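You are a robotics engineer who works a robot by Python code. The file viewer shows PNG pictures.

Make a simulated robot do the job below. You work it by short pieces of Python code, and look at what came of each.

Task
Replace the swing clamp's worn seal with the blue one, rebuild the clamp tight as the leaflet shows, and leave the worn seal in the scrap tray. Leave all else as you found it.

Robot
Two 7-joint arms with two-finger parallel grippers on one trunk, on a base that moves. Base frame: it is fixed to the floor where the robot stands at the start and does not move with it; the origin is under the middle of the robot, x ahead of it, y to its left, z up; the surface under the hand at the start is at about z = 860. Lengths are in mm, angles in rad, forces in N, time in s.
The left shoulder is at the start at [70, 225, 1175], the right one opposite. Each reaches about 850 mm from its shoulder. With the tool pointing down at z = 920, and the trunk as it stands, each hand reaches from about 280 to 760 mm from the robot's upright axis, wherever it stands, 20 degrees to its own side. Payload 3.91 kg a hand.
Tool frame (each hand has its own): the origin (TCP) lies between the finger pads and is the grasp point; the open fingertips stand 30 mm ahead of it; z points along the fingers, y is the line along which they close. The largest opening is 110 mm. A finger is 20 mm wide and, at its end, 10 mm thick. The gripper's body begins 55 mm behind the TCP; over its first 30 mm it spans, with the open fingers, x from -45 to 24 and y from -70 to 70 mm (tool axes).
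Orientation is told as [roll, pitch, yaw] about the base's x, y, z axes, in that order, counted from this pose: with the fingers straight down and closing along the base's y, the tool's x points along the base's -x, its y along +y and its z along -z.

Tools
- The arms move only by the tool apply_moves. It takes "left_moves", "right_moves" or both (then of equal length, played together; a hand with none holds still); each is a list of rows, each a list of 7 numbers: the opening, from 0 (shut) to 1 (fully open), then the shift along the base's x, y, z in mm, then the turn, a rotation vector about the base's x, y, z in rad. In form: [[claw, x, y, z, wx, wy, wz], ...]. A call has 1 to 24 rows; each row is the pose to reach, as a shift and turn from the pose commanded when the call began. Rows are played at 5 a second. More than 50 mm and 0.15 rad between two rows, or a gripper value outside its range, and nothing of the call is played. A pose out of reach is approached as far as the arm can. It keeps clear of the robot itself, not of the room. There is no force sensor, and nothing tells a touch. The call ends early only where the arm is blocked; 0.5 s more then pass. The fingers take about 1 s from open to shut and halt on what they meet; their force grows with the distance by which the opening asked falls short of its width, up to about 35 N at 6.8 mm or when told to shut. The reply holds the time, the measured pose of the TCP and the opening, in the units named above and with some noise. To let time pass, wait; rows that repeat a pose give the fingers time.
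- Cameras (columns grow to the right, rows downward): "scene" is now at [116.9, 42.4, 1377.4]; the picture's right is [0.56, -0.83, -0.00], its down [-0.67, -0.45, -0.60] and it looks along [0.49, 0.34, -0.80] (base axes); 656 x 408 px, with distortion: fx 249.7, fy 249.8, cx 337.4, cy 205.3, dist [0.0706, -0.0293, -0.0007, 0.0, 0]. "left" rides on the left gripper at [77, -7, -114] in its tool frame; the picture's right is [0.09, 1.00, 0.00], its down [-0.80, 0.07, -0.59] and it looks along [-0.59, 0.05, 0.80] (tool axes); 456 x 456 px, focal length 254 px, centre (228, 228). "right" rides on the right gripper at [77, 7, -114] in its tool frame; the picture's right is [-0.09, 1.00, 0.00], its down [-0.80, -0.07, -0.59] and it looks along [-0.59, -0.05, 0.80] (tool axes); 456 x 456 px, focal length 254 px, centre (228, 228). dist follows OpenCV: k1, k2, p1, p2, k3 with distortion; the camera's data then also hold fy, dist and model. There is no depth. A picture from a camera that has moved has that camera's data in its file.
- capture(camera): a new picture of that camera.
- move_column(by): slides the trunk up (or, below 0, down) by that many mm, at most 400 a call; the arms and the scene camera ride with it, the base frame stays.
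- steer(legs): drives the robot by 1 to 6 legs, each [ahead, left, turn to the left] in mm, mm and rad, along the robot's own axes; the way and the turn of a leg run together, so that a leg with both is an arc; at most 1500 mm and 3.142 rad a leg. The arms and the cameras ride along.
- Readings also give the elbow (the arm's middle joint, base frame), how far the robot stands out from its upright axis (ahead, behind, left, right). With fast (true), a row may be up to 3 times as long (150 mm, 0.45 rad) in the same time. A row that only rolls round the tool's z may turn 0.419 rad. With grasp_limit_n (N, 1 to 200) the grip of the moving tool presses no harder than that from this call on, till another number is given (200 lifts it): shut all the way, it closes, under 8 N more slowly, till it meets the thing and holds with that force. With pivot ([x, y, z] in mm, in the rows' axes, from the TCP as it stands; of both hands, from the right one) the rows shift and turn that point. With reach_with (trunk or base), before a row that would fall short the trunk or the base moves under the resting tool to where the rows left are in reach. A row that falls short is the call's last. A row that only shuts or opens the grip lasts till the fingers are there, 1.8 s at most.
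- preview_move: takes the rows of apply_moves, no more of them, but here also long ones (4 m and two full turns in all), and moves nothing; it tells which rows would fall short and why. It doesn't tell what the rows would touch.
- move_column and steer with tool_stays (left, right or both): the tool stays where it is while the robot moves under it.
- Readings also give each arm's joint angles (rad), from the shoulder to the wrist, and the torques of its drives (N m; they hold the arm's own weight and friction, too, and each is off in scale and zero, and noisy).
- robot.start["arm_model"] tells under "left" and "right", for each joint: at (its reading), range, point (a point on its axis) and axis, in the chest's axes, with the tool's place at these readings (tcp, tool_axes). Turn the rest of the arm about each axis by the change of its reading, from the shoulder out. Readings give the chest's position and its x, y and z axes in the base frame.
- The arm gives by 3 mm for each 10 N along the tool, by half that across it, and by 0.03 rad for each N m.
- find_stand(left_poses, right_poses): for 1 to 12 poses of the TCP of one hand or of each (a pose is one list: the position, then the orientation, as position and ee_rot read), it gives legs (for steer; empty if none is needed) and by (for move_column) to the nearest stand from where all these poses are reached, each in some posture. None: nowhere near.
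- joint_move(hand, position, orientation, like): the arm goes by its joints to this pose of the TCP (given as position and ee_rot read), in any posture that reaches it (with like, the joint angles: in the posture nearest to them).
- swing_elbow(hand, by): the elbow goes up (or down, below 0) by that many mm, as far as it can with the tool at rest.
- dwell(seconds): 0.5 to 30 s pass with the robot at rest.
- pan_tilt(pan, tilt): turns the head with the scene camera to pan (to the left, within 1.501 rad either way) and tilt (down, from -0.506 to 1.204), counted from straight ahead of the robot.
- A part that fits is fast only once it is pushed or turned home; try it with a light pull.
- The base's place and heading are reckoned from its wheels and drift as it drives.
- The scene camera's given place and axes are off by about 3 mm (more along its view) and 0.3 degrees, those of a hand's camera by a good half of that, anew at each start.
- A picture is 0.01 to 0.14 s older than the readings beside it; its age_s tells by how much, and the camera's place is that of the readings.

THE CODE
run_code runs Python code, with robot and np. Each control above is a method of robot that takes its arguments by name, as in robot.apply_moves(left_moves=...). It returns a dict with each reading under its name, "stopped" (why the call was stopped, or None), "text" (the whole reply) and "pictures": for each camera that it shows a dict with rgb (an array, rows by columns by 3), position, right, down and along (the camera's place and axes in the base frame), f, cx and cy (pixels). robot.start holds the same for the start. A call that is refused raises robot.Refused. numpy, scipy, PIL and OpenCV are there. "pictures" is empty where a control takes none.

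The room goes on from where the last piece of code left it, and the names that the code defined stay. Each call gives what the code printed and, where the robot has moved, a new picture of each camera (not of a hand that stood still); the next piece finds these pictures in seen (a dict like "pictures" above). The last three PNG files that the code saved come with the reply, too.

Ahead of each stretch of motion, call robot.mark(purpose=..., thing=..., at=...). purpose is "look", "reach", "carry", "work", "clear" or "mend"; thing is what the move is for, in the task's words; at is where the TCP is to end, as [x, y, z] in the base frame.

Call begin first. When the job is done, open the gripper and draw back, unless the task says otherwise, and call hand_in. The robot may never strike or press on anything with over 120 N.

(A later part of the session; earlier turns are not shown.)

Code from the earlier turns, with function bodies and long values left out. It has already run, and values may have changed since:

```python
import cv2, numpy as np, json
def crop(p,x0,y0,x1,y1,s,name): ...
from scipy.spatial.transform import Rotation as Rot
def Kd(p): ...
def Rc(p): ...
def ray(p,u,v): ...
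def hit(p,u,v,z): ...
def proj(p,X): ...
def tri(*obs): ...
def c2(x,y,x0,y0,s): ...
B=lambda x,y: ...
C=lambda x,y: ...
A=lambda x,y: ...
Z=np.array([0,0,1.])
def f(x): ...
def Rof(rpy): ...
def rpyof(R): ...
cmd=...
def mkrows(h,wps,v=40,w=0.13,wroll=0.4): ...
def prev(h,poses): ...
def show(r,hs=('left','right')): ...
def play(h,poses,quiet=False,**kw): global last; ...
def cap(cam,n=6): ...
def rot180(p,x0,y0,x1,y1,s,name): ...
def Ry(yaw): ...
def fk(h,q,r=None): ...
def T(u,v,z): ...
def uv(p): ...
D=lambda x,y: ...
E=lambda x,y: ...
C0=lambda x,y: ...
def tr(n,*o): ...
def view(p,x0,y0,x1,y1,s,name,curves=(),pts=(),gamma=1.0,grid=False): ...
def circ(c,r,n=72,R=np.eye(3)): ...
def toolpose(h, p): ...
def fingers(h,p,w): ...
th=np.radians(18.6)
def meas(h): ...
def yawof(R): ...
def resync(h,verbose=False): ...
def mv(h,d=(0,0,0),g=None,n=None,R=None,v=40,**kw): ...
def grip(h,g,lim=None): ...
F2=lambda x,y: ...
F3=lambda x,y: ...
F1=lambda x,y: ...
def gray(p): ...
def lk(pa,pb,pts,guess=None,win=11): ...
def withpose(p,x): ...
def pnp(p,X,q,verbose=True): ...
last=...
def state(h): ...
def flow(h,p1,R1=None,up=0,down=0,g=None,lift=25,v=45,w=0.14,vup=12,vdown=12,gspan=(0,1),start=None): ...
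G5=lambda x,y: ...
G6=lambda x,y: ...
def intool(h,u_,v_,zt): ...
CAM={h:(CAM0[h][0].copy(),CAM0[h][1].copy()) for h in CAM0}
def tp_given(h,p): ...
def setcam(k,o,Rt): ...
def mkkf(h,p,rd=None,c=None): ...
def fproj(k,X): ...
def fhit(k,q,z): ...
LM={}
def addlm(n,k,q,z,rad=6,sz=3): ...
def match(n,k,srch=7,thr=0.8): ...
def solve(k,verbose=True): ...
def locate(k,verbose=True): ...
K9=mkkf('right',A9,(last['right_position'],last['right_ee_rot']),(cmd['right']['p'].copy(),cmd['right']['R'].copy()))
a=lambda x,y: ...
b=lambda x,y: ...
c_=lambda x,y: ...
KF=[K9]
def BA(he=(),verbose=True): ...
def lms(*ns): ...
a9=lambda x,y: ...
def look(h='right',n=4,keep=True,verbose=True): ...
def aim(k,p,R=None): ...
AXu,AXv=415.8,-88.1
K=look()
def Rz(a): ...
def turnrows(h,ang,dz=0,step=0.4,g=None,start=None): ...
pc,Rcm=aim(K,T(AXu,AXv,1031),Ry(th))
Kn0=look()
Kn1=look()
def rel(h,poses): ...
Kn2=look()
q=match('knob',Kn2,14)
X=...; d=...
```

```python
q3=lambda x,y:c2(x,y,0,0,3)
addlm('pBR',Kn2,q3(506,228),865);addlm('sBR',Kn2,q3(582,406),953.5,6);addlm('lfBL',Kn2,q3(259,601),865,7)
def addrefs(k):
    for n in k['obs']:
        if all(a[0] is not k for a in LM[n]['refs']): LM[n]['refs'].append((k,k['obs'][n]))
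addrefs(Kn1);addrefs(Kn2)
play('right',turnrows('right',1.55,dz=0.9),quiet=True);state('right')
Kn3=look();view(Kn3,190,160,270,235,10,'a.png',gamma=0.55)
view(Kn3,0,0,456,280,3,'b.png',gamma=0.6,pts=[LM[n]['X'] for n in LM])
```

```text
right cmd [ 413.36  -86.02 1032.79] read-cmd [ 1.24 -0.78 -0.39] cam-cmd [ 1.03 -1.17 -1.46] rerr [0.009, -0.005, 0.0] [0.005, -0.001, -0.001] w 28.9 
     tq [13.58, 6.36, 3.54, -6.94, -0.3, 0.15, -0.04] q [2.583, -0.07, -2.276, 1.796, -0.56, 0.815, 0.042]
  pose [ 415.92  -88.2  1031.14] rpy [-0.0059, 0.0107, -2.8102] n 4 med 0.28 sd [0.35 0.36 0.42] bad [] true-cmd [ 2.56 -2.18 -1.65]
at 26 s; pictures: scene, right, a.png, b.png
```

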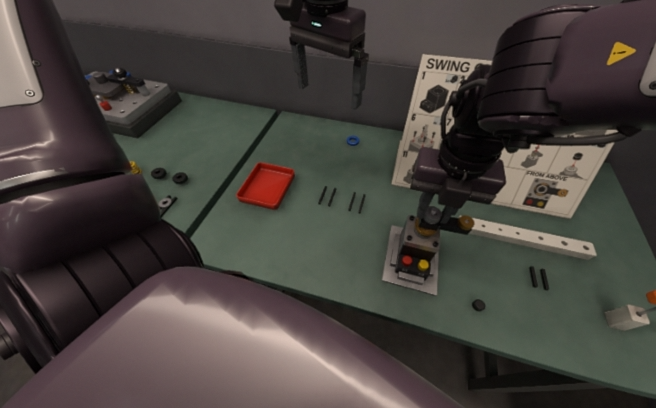

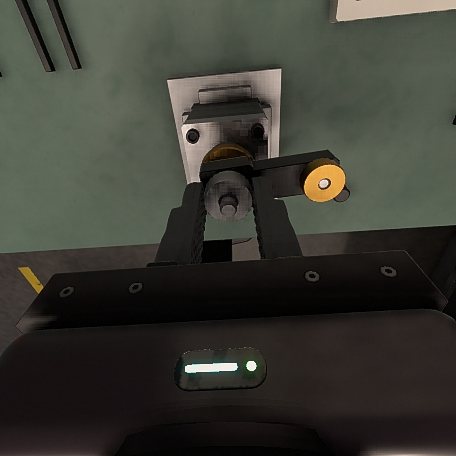

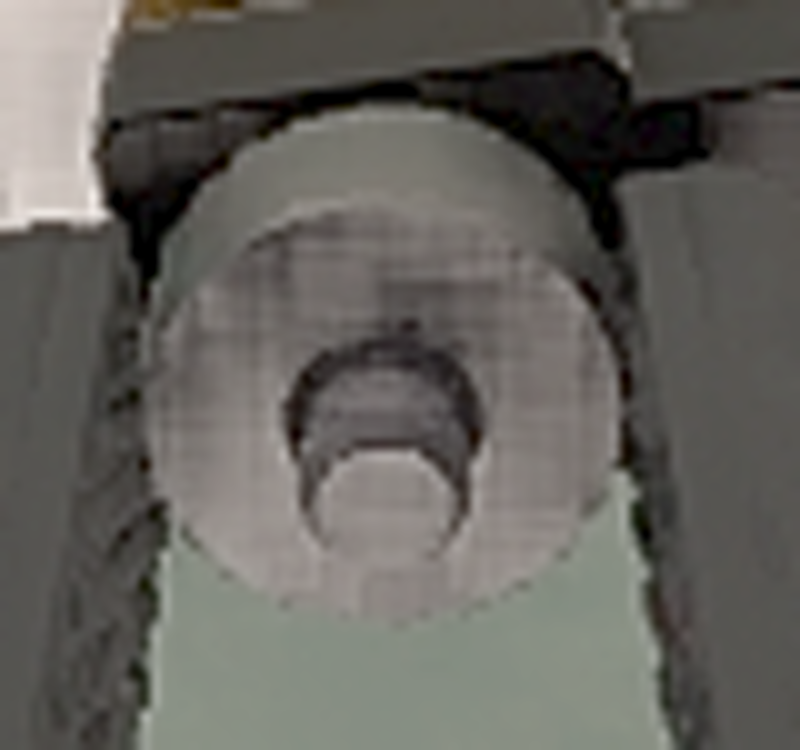

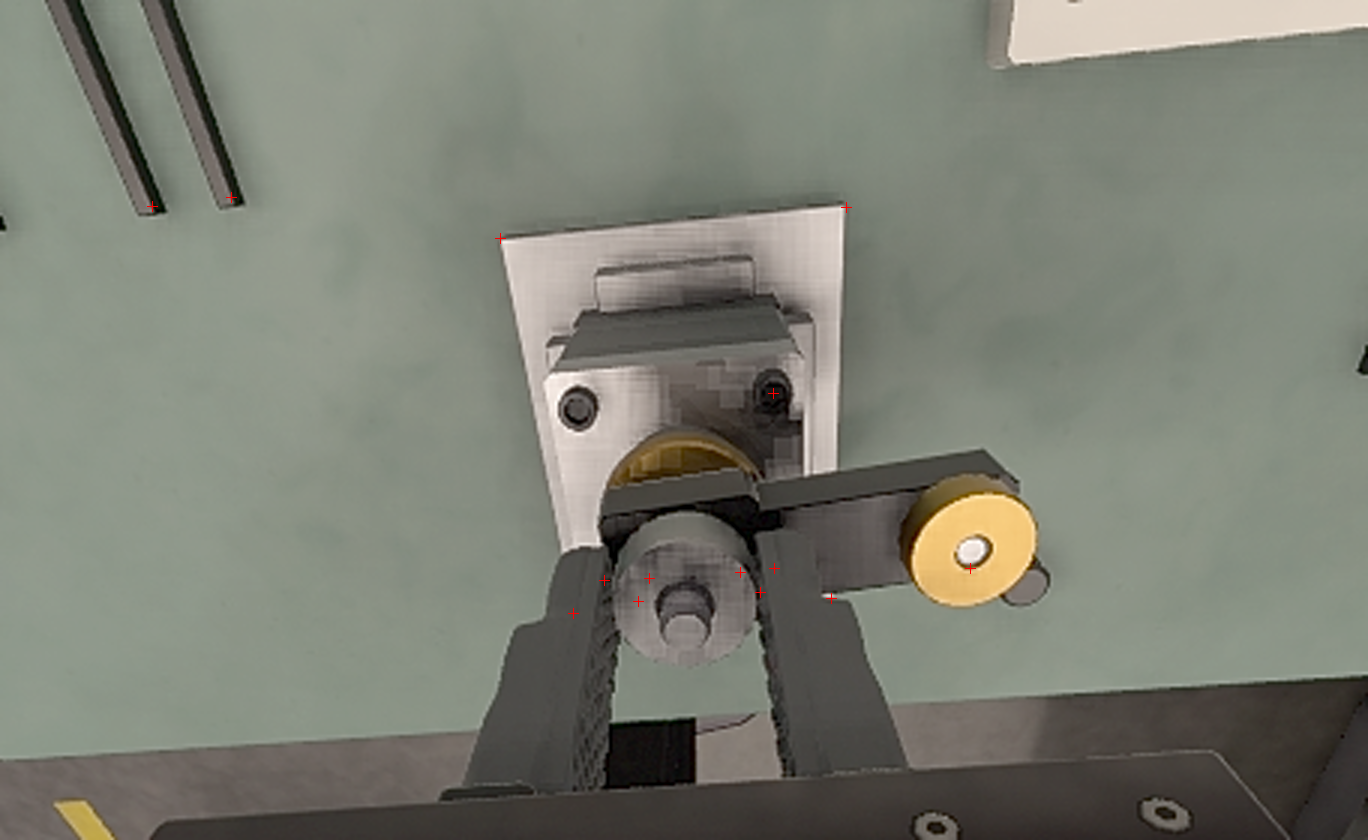

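```python
addlm('sBL',Kn3,q3(578,409),953.5,6);addrefs(Kn3)
play('right',turnrows('right',1.55,dz=0.3),quiet=True);state('right')
Kn4=look();view(Kn4,0,0,456,280,3,'b.png',gamma=0.6,pts=[LM[n]['X'] for n in LM])
print([l for l in last['text'].split('\n') if 'allow' in l])
r=prev('right',turnrows('right',2.0,dz=0.4))
view(Kn4,190,160,270,235,10,'a.png',gamma=0.55)
```

```text
right cmd [ 413.36  -86.02 1033.09] read-cmd [ 0.64 -2.59 -2.09] cam-cmd [ 1.25 -1.61  0.03] rerr [0.002, 0.004, 0.0] [0.0, 0.003, -0.0] w 28.9 
     tq [12.95, 6.2, 3.82, -7.18, -0.02, 0.3, 0.06] q [2.578, -0.073, -2.274, 1.787, -0.567, 0.824, -1.515]
  pose [ 415.93  -87.65 1032.02] rpy [0.0043, 0.0038, -1.2644] n 5 med 0.31 sd [0.34 0.34 0.36] bad [] true-cmd [ 2.57 -1.63 -1.07]
["right joints allow a turn about the tool's z of: [4.887, -1.745]"]
right hand would fall short: row 5 (row 5: the arm would meet the robot's body; short by 0.0 mm and 0.209 rad; another posture of the arm reaches the last pose; with reach_with the robot looks for a place from which the rows are in reach)
at 27 s; pictures: scene, right, b.png, a.png
```

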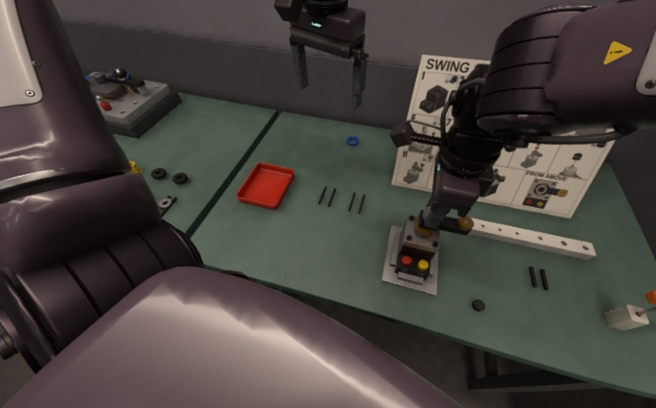

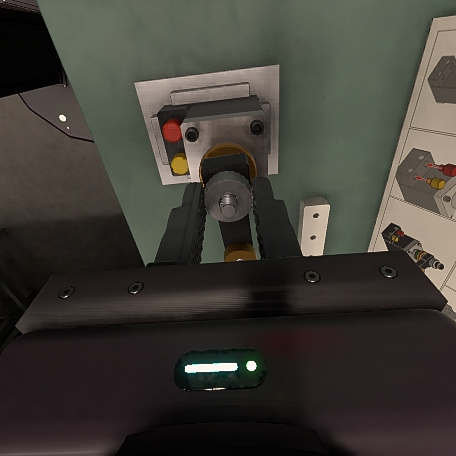

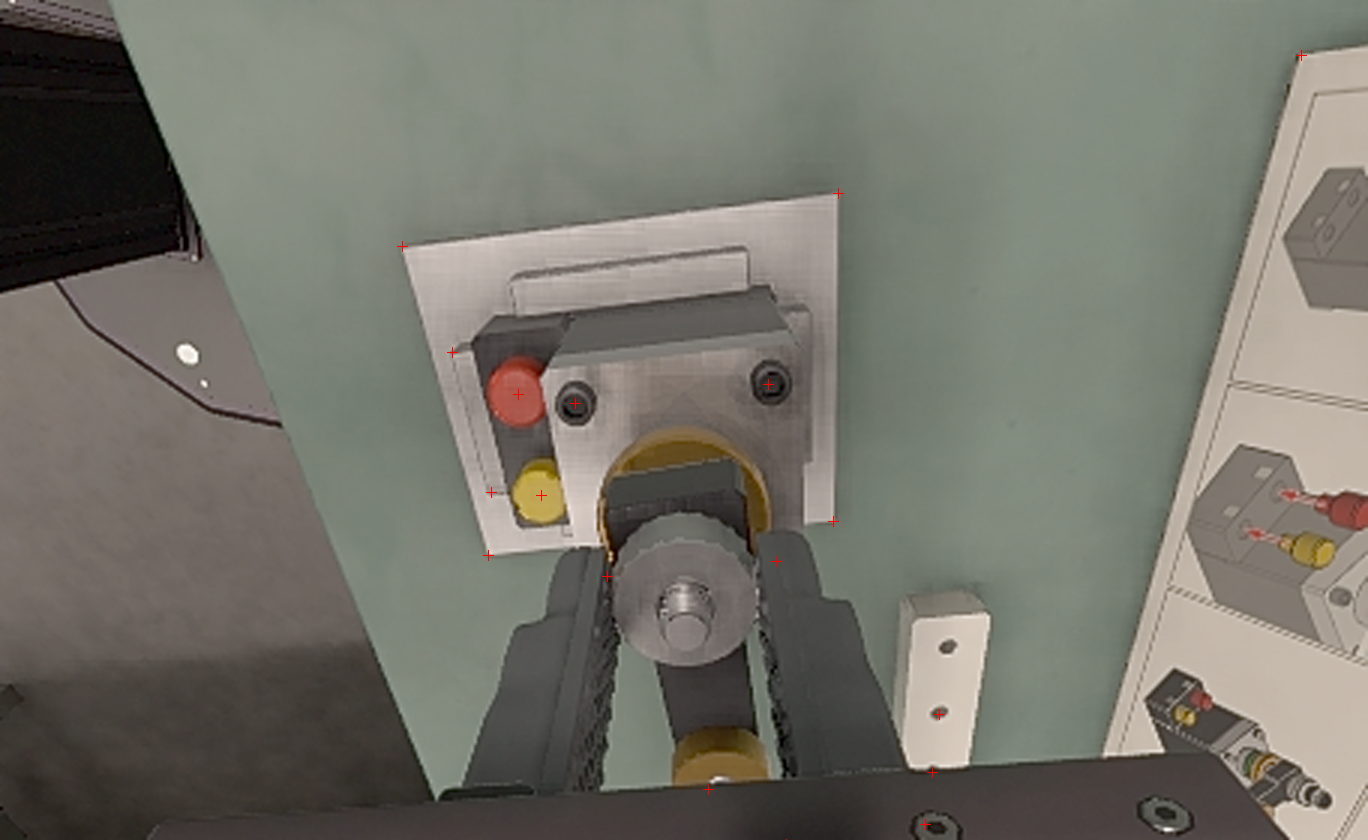

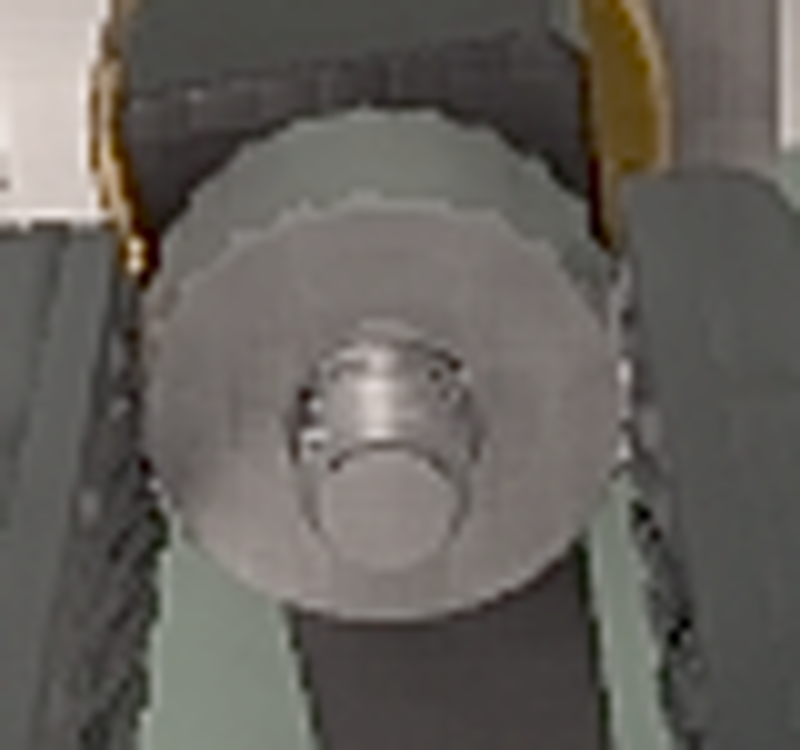

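```python
addlm('h1',Kn4,q3(948,646),880,6);addrefs(Kn4)
play('right',turnrows('right',1.3,dz=1.5),quiet=True);state('right')
Kn5=look();addrefs(Kn5)
for k in KF: locate(k,False)
BA(he=['right']);lms()
for k in KF: solve(k)
view(Kn5,190,160,270,235,10,'a.png',gamma=0.55)
```

```text
right cmd [ 413.36  -86.02 1034.59] read-cmd [ 0.92 -1.1  -2.89] cam-cmd [ 2.29 -2.11 -2.12] rerr [0.005, 0.001, 0.005] [0.005, -0.002, 0.004] w 28.9 
     tq [13.63, 8.4, 2.12, -7.89, -0.36, 0.27, 0.01] q [2.648, -0.122, -2.353, 1.803, -0.398, 0.846, -2.731]
  pose [ 414.82  -87.24 1032.26] rpy [0.0088, -0.0056, 0.041] n 20 med 0.13 sd [0.16 0.13 0.13] bad [] true-cmd [ 1.46 -1.22 -2.33]
cost 127.53255267165153 m 684 it 3
right [  77.87    7.16 -113.38] [ 2.29  0.13 -0.4 ] sd [0.65 0.46 1.04] [1.2  1.9  3.14]
pFR [ 330.55 -140.81  865.61] [0.45 0.47 0.81] 11
pFL [330.15 -32.05 865.62] [0.5  0.47 0.83] 11
pBL [469.28 -31.52 864.99] [0.44 0.46 0.71] 11
yel [ 366.42 -102.2   909.19] [0.36 0.36 0.87] 10
red [366.51 -70.45 907.74] [0.39 0.37 1.23] 9
sFR [ 391.01 -110.24  953.25] [0.45 0.34 1.16] 9
sFL [391.03 -62.35 952.39] [0.41 0.38 1.05] 9
k1 [ 341.65 -110.74  877.84] [0.41 0.41 0.89] 9
k2 [341.12 -62.2  879.18] [0.43 0.41 0.9 ] 10
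h6 [ 514.73 -390.56  880.13] [1.28 1.18 0.97] 6
h5 [ 514.43 -345.9   879.73] [1.1  1.   0.88] 8
h4 [ 514.06 -300.66  880.23] [0.94 0.84 0.82] 10
h3 [ 514.47 -266.19  879.68] [0.85 0.74 0.79] 10
h2 [ 514.38 -231.16  879.63] [0.74 0.65 0.74] 10
knob [ 414.95 -145.67 1006.  ] [1.7 0.8 3. ] 1
r1 [ 404.85 -348.3   862.67] [0.93 0.98 0.92] 4
r2 [ 404.59 -328.01  862.53] [0.87 0.9  0.86] 8
r3 [ 446.02 -347.1   863.51] [0.97 0.97 0.88] 9
r4 [ 446.12 -327.74  862.6 ] [0.92 0.9  0.87] 9
b0 [486.97  51.79 861.4 ] [0.64 0.77 0.86] 10
b1 [487.    77.91 861.11] [0.7  0.88 0.91] 10
b2 [486.88 132.19 861.73] [0.92 1.6  1.62] 9
b3 [486.33 158.46 861.89] [0.97 1.85 1.72] 8
b4 [542.05  51.31 864.06] [0.85 1.   1.09] 9
b5 [541.88  76.8  864.44] [1.02 1.31 1.44] 10
b6 [542.47 131.53 863.42] [1.23 2.   1.97] 8
b7 [542.68 157.86 862.8 ] [1.27 2.3  2.09] 7
pBR [ 468.82 -141.14  865.72] [0.44 0.42 0.76] 4
sBR [ 438.86 -110.5   953.5 ] [0.45 1.08 3.  ] 1
lfBL [599.15 -12.15 866.05] [1.52 2.27 2.72] 2
sBL [438.64 -62.38 953.5 ] [1.05 0.5  3.  ] 1
h1 [ 515.13 -195.88  879.37] [0.66 0.58 0.74] 5
  pose [ 418.6   -89.44 1060.8 ] rpy [0.002, 0.0077, 0.3276] n 27 med 0.07 sd [0.14 0.11 0.12] bad [] true-cmd [ 2.3  -2.64 -1.2 ]
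  pose [ 413.69  -86.3  1080.31] rpy [-0.0012, -0.0007, 0.3203] n 26 med 0.10 sd [0.21 0.16 0.15] bad [] 
  pose [ 415.96  -89.39 1041.72] rpy [-0.0035, 0.0056, 0.3262] n 25 med 0.05 sd [0.15 0.12 0.13] bad [] true-cmd [-0.34 -1.79  0.22]
  pose [ 416.35  -88.09 1046.13] rpy [0.0047, -0.0013, 0.3282] n 26 med 0.05 sd [0.16 0.12 0.13] bad [] true-cmd [-0.25 -1.79  0.63]
  pose [ 416.35  -88.47 1050.8 ] rpy [0.0046, 0.0, 0.3279] n 26 med 0.05 sd [0.17 0.13 0.13] bad [] true-cmd [-0.25 -2.17  0.3 ]
  pose [ 431.88 -276.32 1110.11] rpy [-0.0006, -0.0013, -0.0012] n 12 med 0.09 sd [0.43 0.37 0.35] bad [] 
  pose [ 417.26  -87.6  1031.09] rpy [-0.0049, -0.0027, 0.3276] n 23 med 0.06 sd [0.14 0.11 0.13] bad [] true-cmd [ 2.6  -2.07 -0.48]
  pose [ 415.42  -88.42 1030.91] rpy [0.0009, 0.0022, 0.3221] n 24 med 0.05 sd [0.14 0.11 0.12] bad [] true-cmd [ 2.07 -2.4  -0.68]
  pose [ 415.25  -87.92 1030.87] rpy [0.0025, -0.0055, 0.7156] n 17 med 0.11 sd [0.16 0.13 0.16] bad ['b5'] true-cmd [ 1.9  -1.9  -0.72]
  pose [ 414.93  -87.19 1031.71] rpy [-0.0066, -0.0039, 1.9264] n 11 med 0.12 sd [0.21 0.2  0.25] bad ['b5'] true-cmd [ 1.58 -1.17 -0.18]
  pose [ 414.45  -86.96 1031.97] rpy [-0.0077, 0.0094, -2.8136] n 5 med 0.09 sd [0.26 0.22 0.4 ] bad [] true-cmd [ 1.1  -0.94 -0.82]
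  pose [ 414.55  -87.95 1032.43] rpy [0.0022, 0.0041, -1.2633] n 6 med 0.09 sd [0.33 0.32 0.31] bad [] true-cmd [ 1.19 -1.93 -0.66]
  pose [ 414.78  -87.52 1032.4 ] rpy [0.0083, -0.0049, 0.0417] n 20 med 0.09 sd [0.15 0.13 0.13] bad [] true-cmd [ 1.42 -1.5  -2.19]
at 28 s; pictures: scene, right, a.png
```

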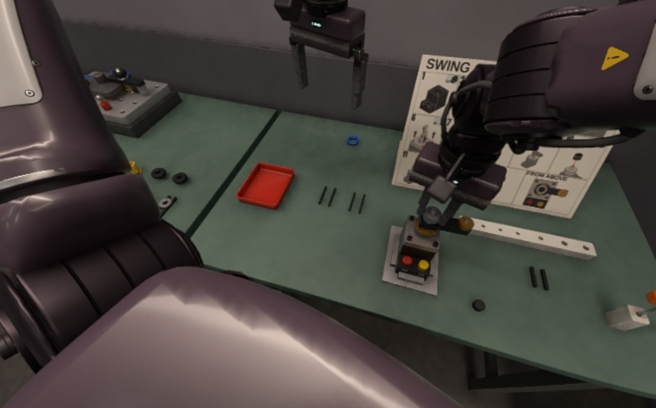

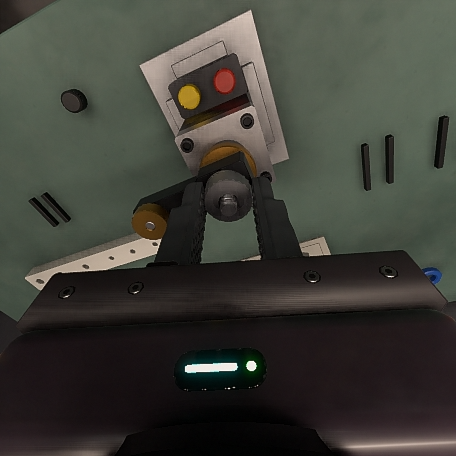

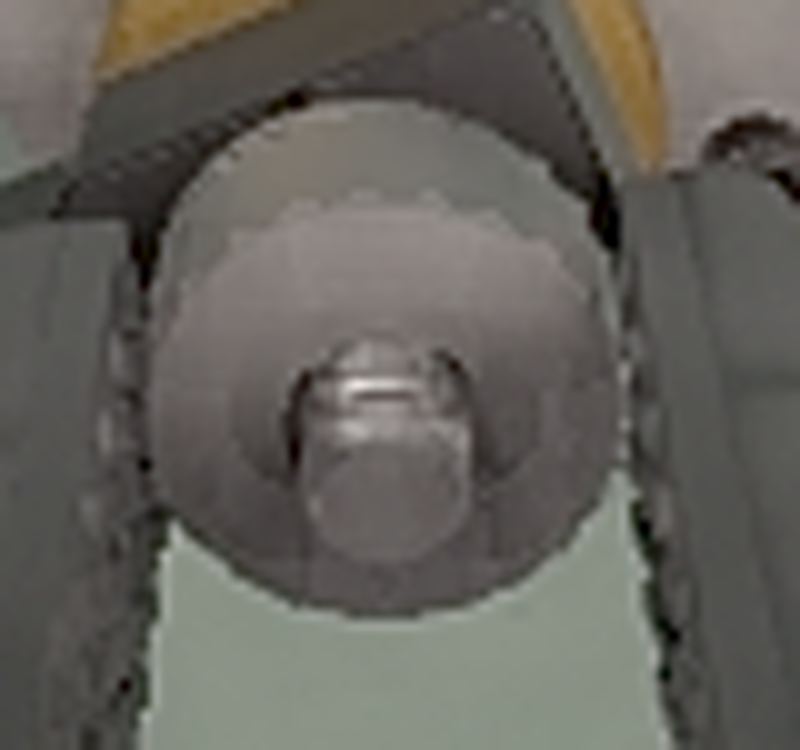

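```python
AXu,AXv=414.8,-87.5
LM['b5']['on']=False
nutturn=6.0
def nutstroke(ang=6.0,bias=1.5,gopen=0.37):
    global nutturn
    h='right';c=cmd[h]
    robot.mark(purpose='work',thing='knurled nut',at=(c['p']+T(1.5,-1.7,0.7)).tolist())
    s=dict(p=c['p'].copy(),R=c['R'].copy(),g=gopen)
    rows=[(s['p'],s['R'],gopen)]+turnrows(h,-ang,dz=-bias,step=0.41,start=s)
    rows.append((rows[-1][0],rows[-1][1],0.0))
    r=play(h,rows,quiet=True)
    if r['stopped']: return None
    k0=look(keep=False,verbose=False,n=2);w0=last['right_gripper_width'];q0=last['right_joint angles']
    r=play(h,turnrows(h,ang,dz=bias+ang*1.5/2/np.pi,step=0.41),quiet=True)
    if r['stopped']: return None
    nutturn+=ang;k=look(keep=False,verbose=False,n=2)
    print('turns %.2f'%(nutturn/2/np.pi),'start',uv(k0['o']),uv(k0['o']-k0['cmd'][0]),w0,'q7',q0[6],'end',uv(k['o']),uv(k['o']-k['cmd'][0]),'rise %.2f'%(k['o'][2]-k0['o'][2]),'q',last['right_joint angles'])
    return k0,k
for i in range(2):
    res=nutstroke()
    if res is None or res[1]['o'][2]-res[0]['o'][2]>2.3: break
view(res[1],190,140,270,235,10,'a.png',gamma=0.55)
```

```text
turns 1.91 start [ 414.71  -87.88 1033.48] [ 1.35 -1.86  0.39] 28.2 q7 2.845 end [ 414.45  -88.32 1035.04] [ 1.09 -2.3  -0.99] rise 1.56 q [2.653, -0.12, -2.356, 1.801, -0.389, 0.857, -2.728]
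turns 2.86 start [ 414.73  -88.08 1034.11] [ 1.37 -2.06 -0.42] 29.3 q7 2.845 end [ 414.74  -88.03 1036.01] [ 1.39 -2.01 -1.45] rise 1.90 q [2.648, -0.113, -2.342, 1.801, -0.421, 0.85, -2.742]
at 45 s; pictures: scene, right, a.png
```

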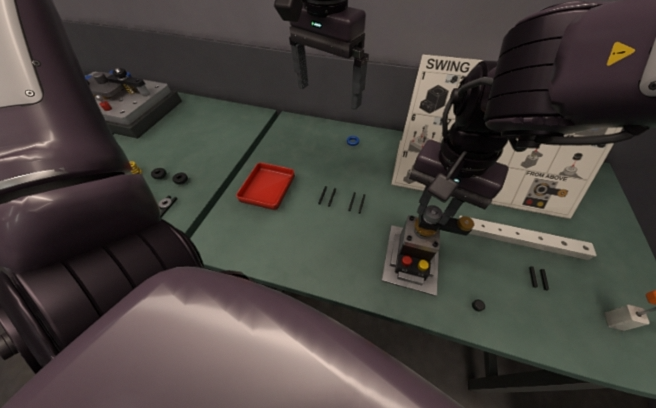

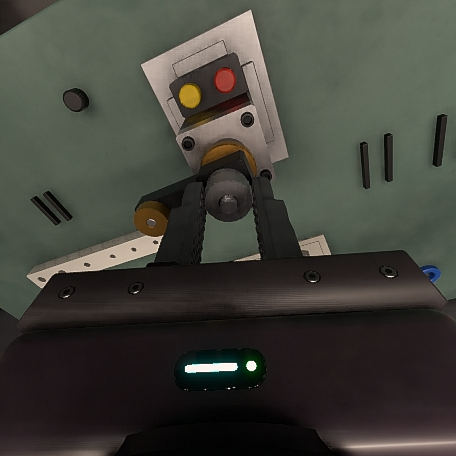

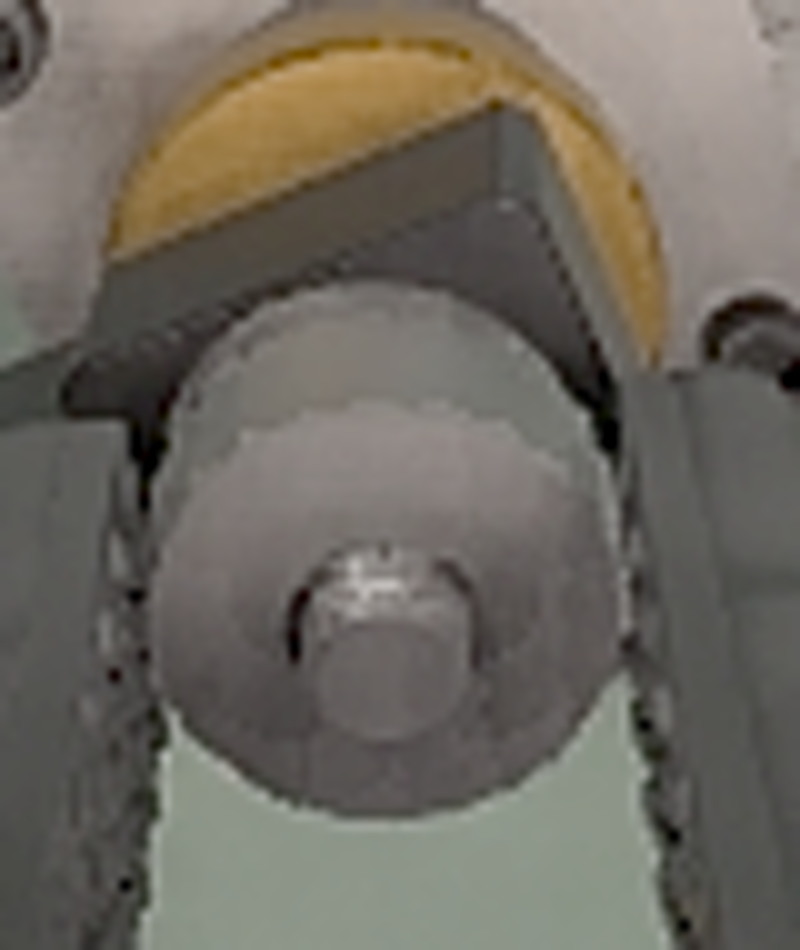

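```python
mv('right',(0,0,2.5),n=1);k=look(keep=False);state('right')
view(k,190,140,270,235,10,'a.png',gamma=0.55)
```

```text
pose [ 414.73  -88.5  1036.81] rpy [0.0099, -0.0047, 0.0374] n 20 med 0.12 sd [0.16 0.13 0.14] bad ['lfBL'] true-cmd [ 1.37 -2.48 -3.14]
right cmd [ 413.36  -86.02 1039.96] read-cmd [-0.34 -1.73 -4.06] cam-cmd [ 3.46 -2.2  -2.71] rerr [0.008, 0.003, 0.0] [0.005, -0.0, 0.001] w 28.8 
     tq [15.0, 8.63, 2.46, -9.34, -0.33, 0.34, -0.04] q [2.648, -0.11, -2.342, 1.803, -0.421, 0.853, -2.74]
at 46 s; pictures: scene, a.png
```

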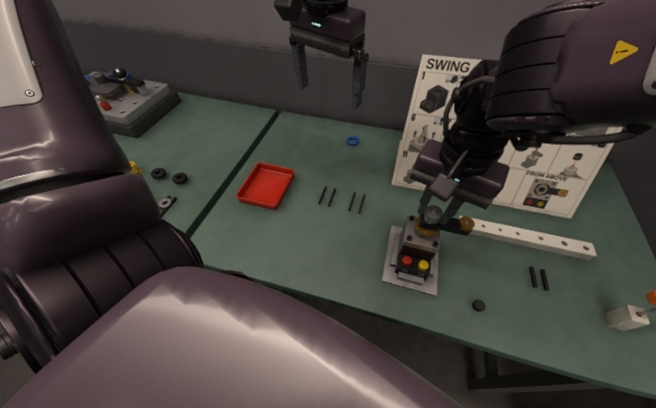

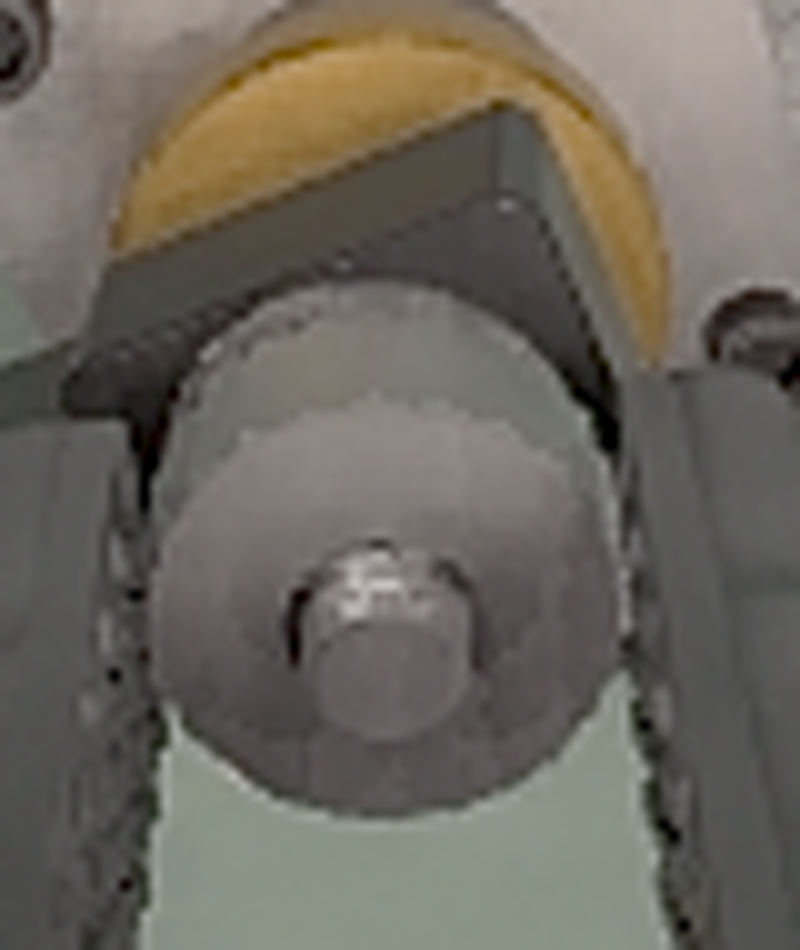

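```python
def nutstroke(ang=6.0,bias=2.0,gopen=0.37,undo=None):
    global nutturn
    h='right';c=cmd[h];undo=bias if undo is None else undo
    robot.mark(purpose='work',thing='knurled nut',at=(c['p']+T(1.5,-1.7,0.7)).tolist())
    s=dict(p=c['p']-Z*undo,R=c['R'].copy(),g=gopen)
    rows=[(s['p'],s['R'],gopen)]+turnrows(h,-ang,step=0.41,start=s)
    rows.append((rows[-1][0],rows[-1][1],0.0))
    r=play(h,rows,quiet=True)
    if r['stopped']: return None
    k0=look(keep=False,verbose=False,n=2);w0=last['right_gripper_width'];q0=last['right_joint angles']
    r=play(h,turnrows(h,ang,dz=bias+ang*1.5/2/np.pi,step=0.41),quiet=True)
    if r['stopped']: return None
    nutturn+=ang;k=look(keep=False,verbose=False,n=2)
    print('turns %.2f'%(nutturn/2/np.pi),'start',uv(k0['o']),uv(k0['o']-k0['cmd'][0]),w0,'q7',q0[6],'end',uv(k['o']),uv(k['o']-k['cmd'][0]),'rise %.2f'%(k['o'][2]-k0['o'][2]),'tq',last['right_joint torques'])
    return k0,k
for i in range(3):
    res=nutstroke(undo=4.0 if i==0 else None)
    if res is None or res[1]['o'][2]-res[0]['o'][2]>2.7: break
view(res[1],190,140,270,235,10,'a.png',gamma=0.55)
```

```text
turns 3.82 start [ 413.88  -88.4  1036.49] [ 0.52 -2.38  0.53] 28.7 q7 2.848 end [ 413.94  -88.02 1038.15] [ 0.58 -2.   -1.23] rise 1.66 tq [12.28, 6.8, 1.96, -7.34, -0.51, 0.31, -0.03]
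turns 4.77 start [ 414.09  -87.98 1037.51] [ 0.73 -1.96  0.12] 28.5 q7 2.848 end [ 413.86  -88.47 1040.87] [ 0.51 -2.45  0.05] rise 3.36 tq [10.75, 5.64, 2.38, -7.06, 0.04, 0.05, -0.02]
at 61 s; pictures: scene, right, a.png
```

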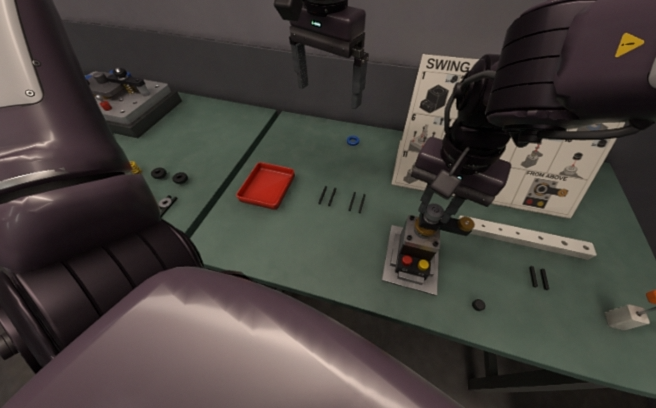

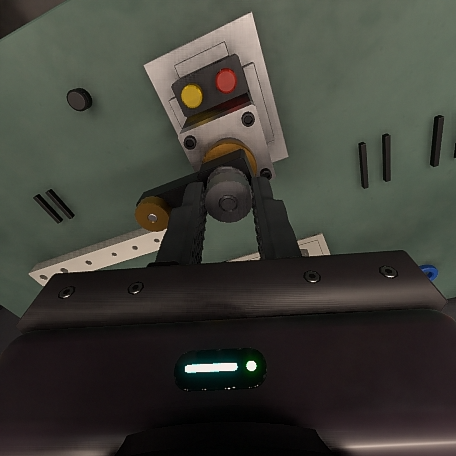

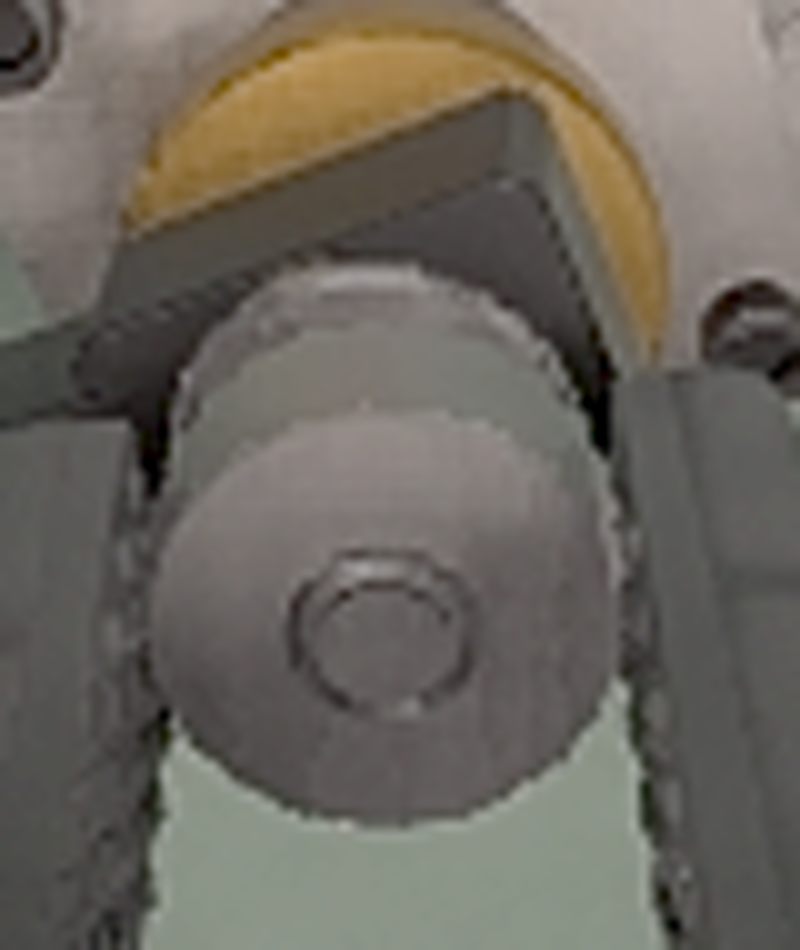

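```python
def intool(h,q,zt):
    t,Rct=CAM[h];d=Rct.T@np.array([(q[0]-228)/254.2,(q[1]-228)/254.2,1]);return t+d*(zt-t[2])/d[2]
k=res[1];e=lambda x,y:c2(x,y,190,140,10)
for zt in(18,19,20,21): print(zt,intool('right',e(385,408),zt),intool('right',e(385,827),zt),intool('right',e(383,634),zt),intool('right',e(148,620),zt),intool('right',e(622,600),zt))
for zt in(31,32,33,34,35): print(zt,intool('right',e(385,323),zt))
NUT=T(335,-275,0)
poses=flow('right',NUT+Z*897,up=22,down=15,lift=10,vup=8)
print(np.array([uv(p[0]) for p in poses]));r=prev('right',poses)
```

```text
18 [14.77  1.87 18.  ] [-13.97  -0.67  18.  ] [ 0.08  0.45 18.  ] [  2.29 -13.41  18.  ] [ 1.15 14.77 18.  ]
19 [14.29  1.83 19.  ] [-14.67  -0.73  19.  ] [-0.51  0.4  19.  ] [  1.72 -13.57  19.  ] [ 0.56 14.83 19.  ]
20 [13.81  1.79 20.  ] [-15.37  -0.79  20.  ] [-1.1   0.35 20.  ] [  1.14 -13.73  20.  ] [-0.02 14.89 20.  ]
21 [13.33  1.75 21.  ] [-16.07  -0.85  21.  ] [-1.69  0.3  21.  ] [  0.57 -13.88  21.  ] [-0.61 14.95 21.  ]
31 [14.13  1.84 31.  ]
32 [13.69  1.8  32.  ]
33 [13.25  1.76 33.  ]
34 [12.81  1.73 34.  ]
35 [12.36  1.69 35.  ]
[[ 413.36  -86.02 1048.15]
 [ 413.36  -86.02 1055.49]
 [ 413.36  -86.02 1062.82]
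 [ 404.06 -108.44 1066.39]
 [ 393.19 -134.65 1063.96]
 [ 380.62 -164.98 1056.94]
 [ 366.98 -197.87 1043.5 ]
 [ 354.09 -228.95 1022.26]
 [ 344.18 -252.85  994.46]
 [ 338.31 -267.01  964.67]
 [ 335.68 -273.35  937.07]
 [ 335.   -275.    912.  ]
 [ 335.   -275.    904.5 ]
 [ 335.   -275.    897.  ]]
right hand would fall short: row 8, 9, 10, 11, 12, 13, 14 (row 8: joint 3, 7 at its end (1 is at the shoulder); short by 13.0 mm and 0.0 rad; another posture of the arm reaches the last pose; with reach_with the robot looks for a place from which the rows are in reach)
at 61 s; pictures: scene
```

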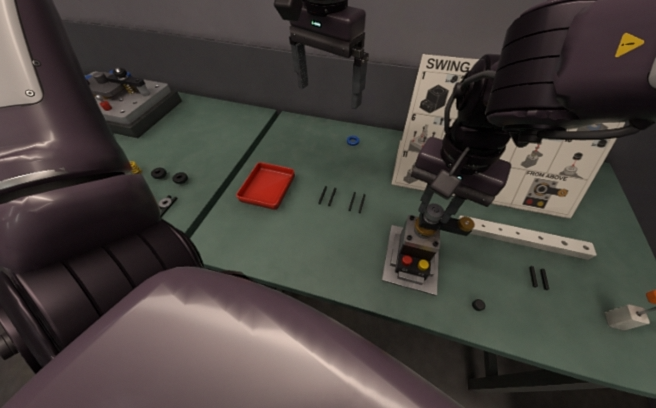

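```python
YL=th-np.pi/2
poses=flow('right',NUT+Z*896,R1=Ry(YL),up=22,down=15,lift=10,vup=8)
r=prev('right',poses)
if 'every' in r['text']:
    robot.mark(purpose='carry',thing='knurled nut',at=(NUT+Z*892).tolist())
    play('right',poses,quiet=True);state('right')
    k=look(keep=False);view(k,0,0,456,280,3,'b.png',gamma=0.6,pts=[LM[n]['X'] for n in LM])
    Sx=cap('scene',4);view(Sx,395,190,485,280,12,'a.png',gamma=0.6)
```

```text
every row is in reach
right cmd [ 335. -275.  896.] read-cmd [-0.61 -1.59  0.6 ] cam-cmd [-0.01 -2.04  2.66] rerr [0.002, -0.003, 0.003] [-0.0, -0.002, 0.004] w 28.1 
     tq [13.5, -1.1, 6.79, -1.76, 0.08, 0.07, -0.01] q [2.072, 0.658, -2.206, 2.105, -1.107, 0.18, -2.107]
  pose [ 335.18 -276.57  897.19] rpy [0.0036, 0.0001, -1.243] n 2 med 1.04 sd [0.43 0.44 0.58] bad ['r4'] true-cmd [ 0.18 -1.57  1.19]
at 65 s; pictures: scene, right, b.png, a.png
```

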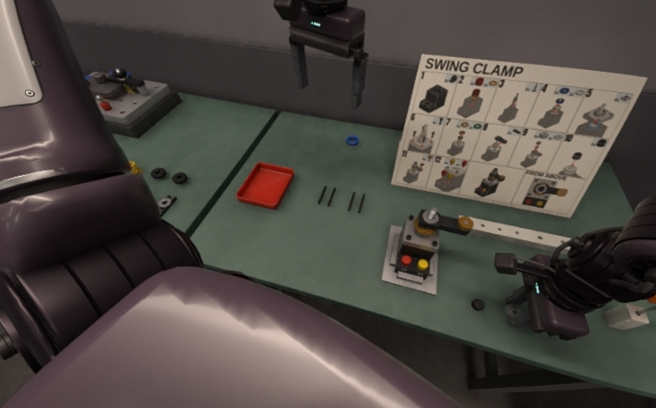

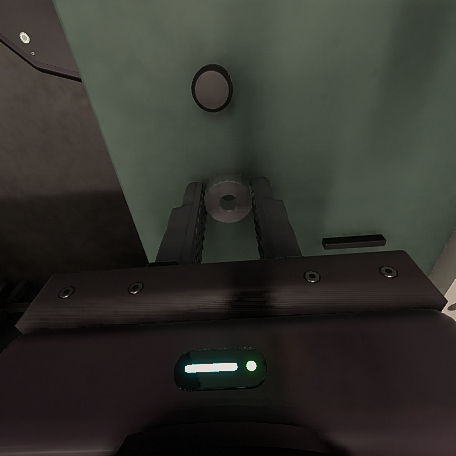

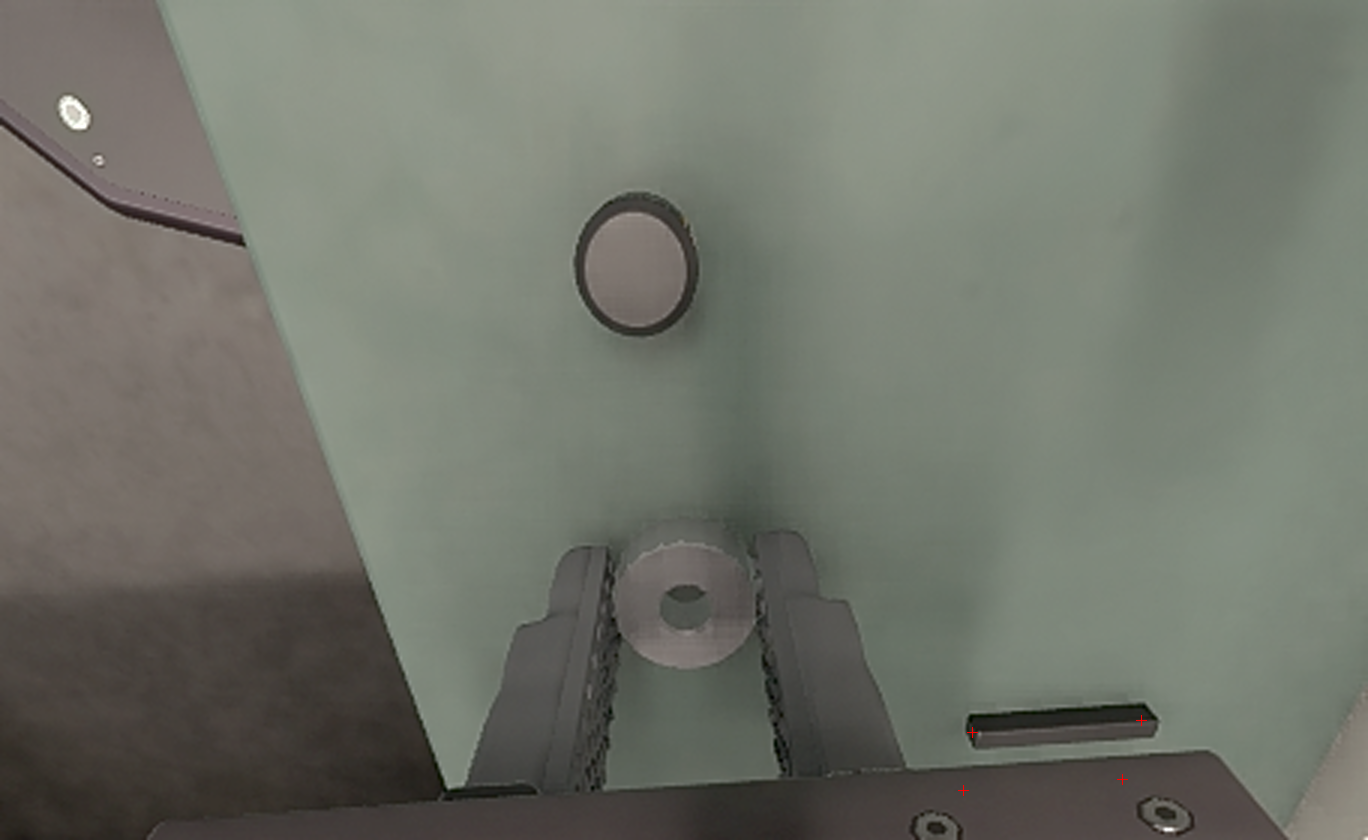

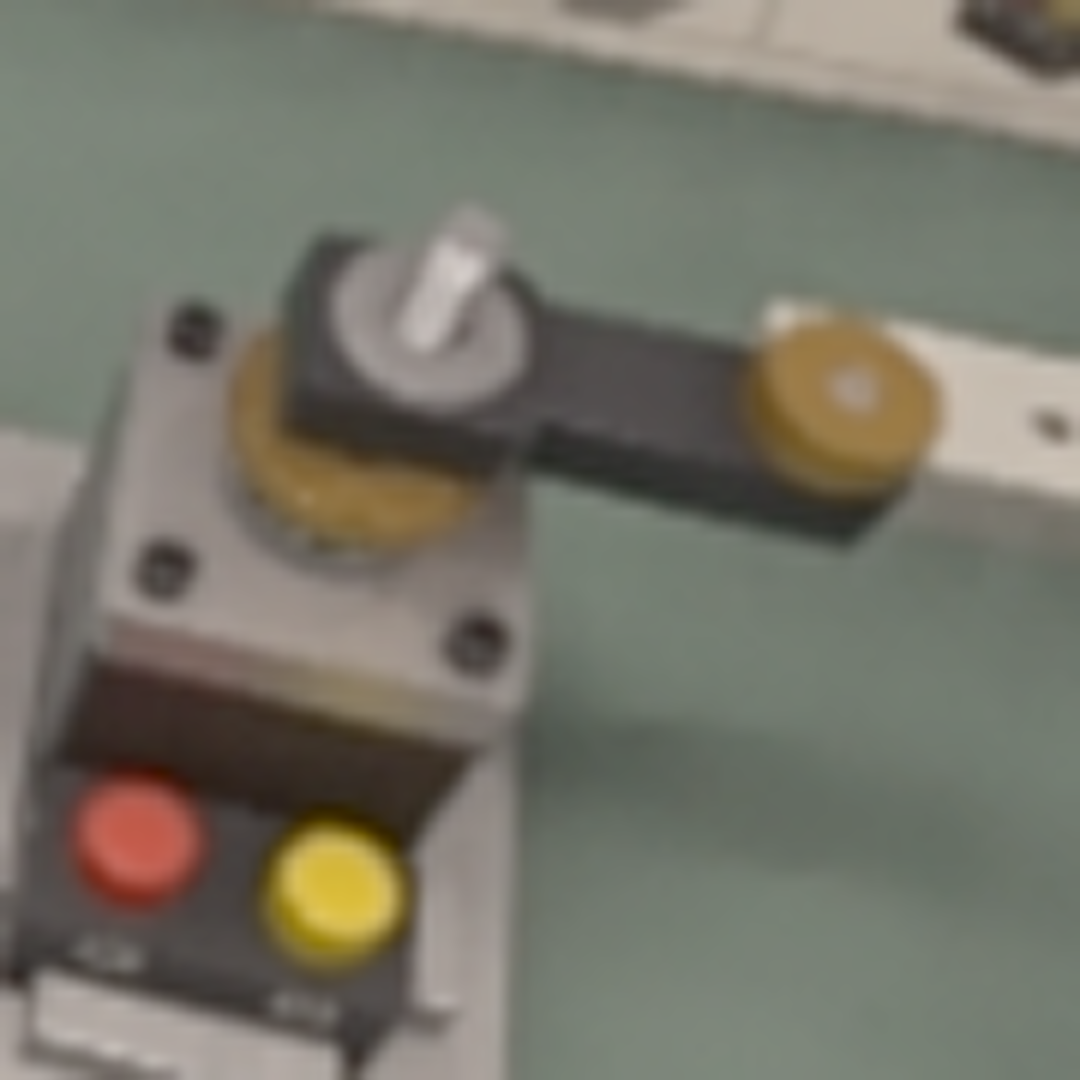

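```python
def shift(k1,k2,pts):
    return lk(k1,k2,pts)-np.array(pts)
mv('right',(0,0,-6),n=2);state('right');k1=look(keep=False)
robot.mark(purpose='clear',thing='knurled nut',at=(NUT+Z*891).tolist())
grip('right',0.42);k2=look(keep=False)
print('nut drop px',shift(k1,k2,[(228,201),(212,92)]))
NUTcmd=(cmd['right']['p'].copy(),cmd['right']['R'].copy());KNUT=k2
view(k2,190,140,270,235,10,'b.png',gamma=0.55)
OFF=T(0.8,-2.0,0)
pa=T(AXu,AXv,1055)
robot.mark(purpose='reach',thing='washer',at=pa.tolist())
poses=flow('right',pa-OFF,up=22,down=0,lift=(25,25))
play('right',poses,quiet=True);state('right')
K=look();view(K,170,110,290,230,10,'a.png',gamma=0.55)
```

```text
right cmd [ 335. -275.  890.] read-cmd [-0.01 -2.63  1.5 ] cam-cmd [-0.34 -3.02  4.17] rerr [0.002, -0.002, 0.003] [-0.001, 0.0, 0.005] w 28.1 
     tq [11.14, -1.74, 5.74, -1.65, 0.2, -0.14, -0.05] q [2.061, 0.656, -2.211, 2.098, -1.1, 0.171, -2.11]
  pose [ 335.56 -277.32  892.2 ] rpy [0.0017, 0.0003, -1.2422] n 2 med 1.00 sd [0.43 0.44 0.57] bad ['r4'] true-cmd [ 0.56 -2.32  2.2 ]
  pose [ 335.22 -277.63  890.12] rpy [0.0004, -0.0011, -1.2434] n 2 med 0.35 sd [0.43 0.4  0.51] bad [] true-cmd [ 0.22 -2.63  0.12]
nut drop px [[ 0.45  0.58]
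 [-0.04  1.33]]
right cmd [ 414.   -85.5 1055. ] read-cmd [0.56 0.18 0.1 ] cam-cmd [-0.31 -0.48  1.27] rerr [-0.0, -0.002, 0.003] [-0.002, 0.004, 0.004] w 46.3 
     tq [13.38, 4.45, 6.36, -4.87, 0.19, -0.07, 0.04] q [2.281, 0.061, -1.89, 1.667, -1.227, 0.677, -1.861]
  pose [ 413.81  -85.08 1055.52] rpy [0.0007, -0.0008, -1.2424] n 6 med 0.17 sd [0.28 0.28 0.37] bad ['lfBL'] true-cmd [-0.19  0.42  0.52]
at 70 s; pictures: scene, right, b.png, a.png
```

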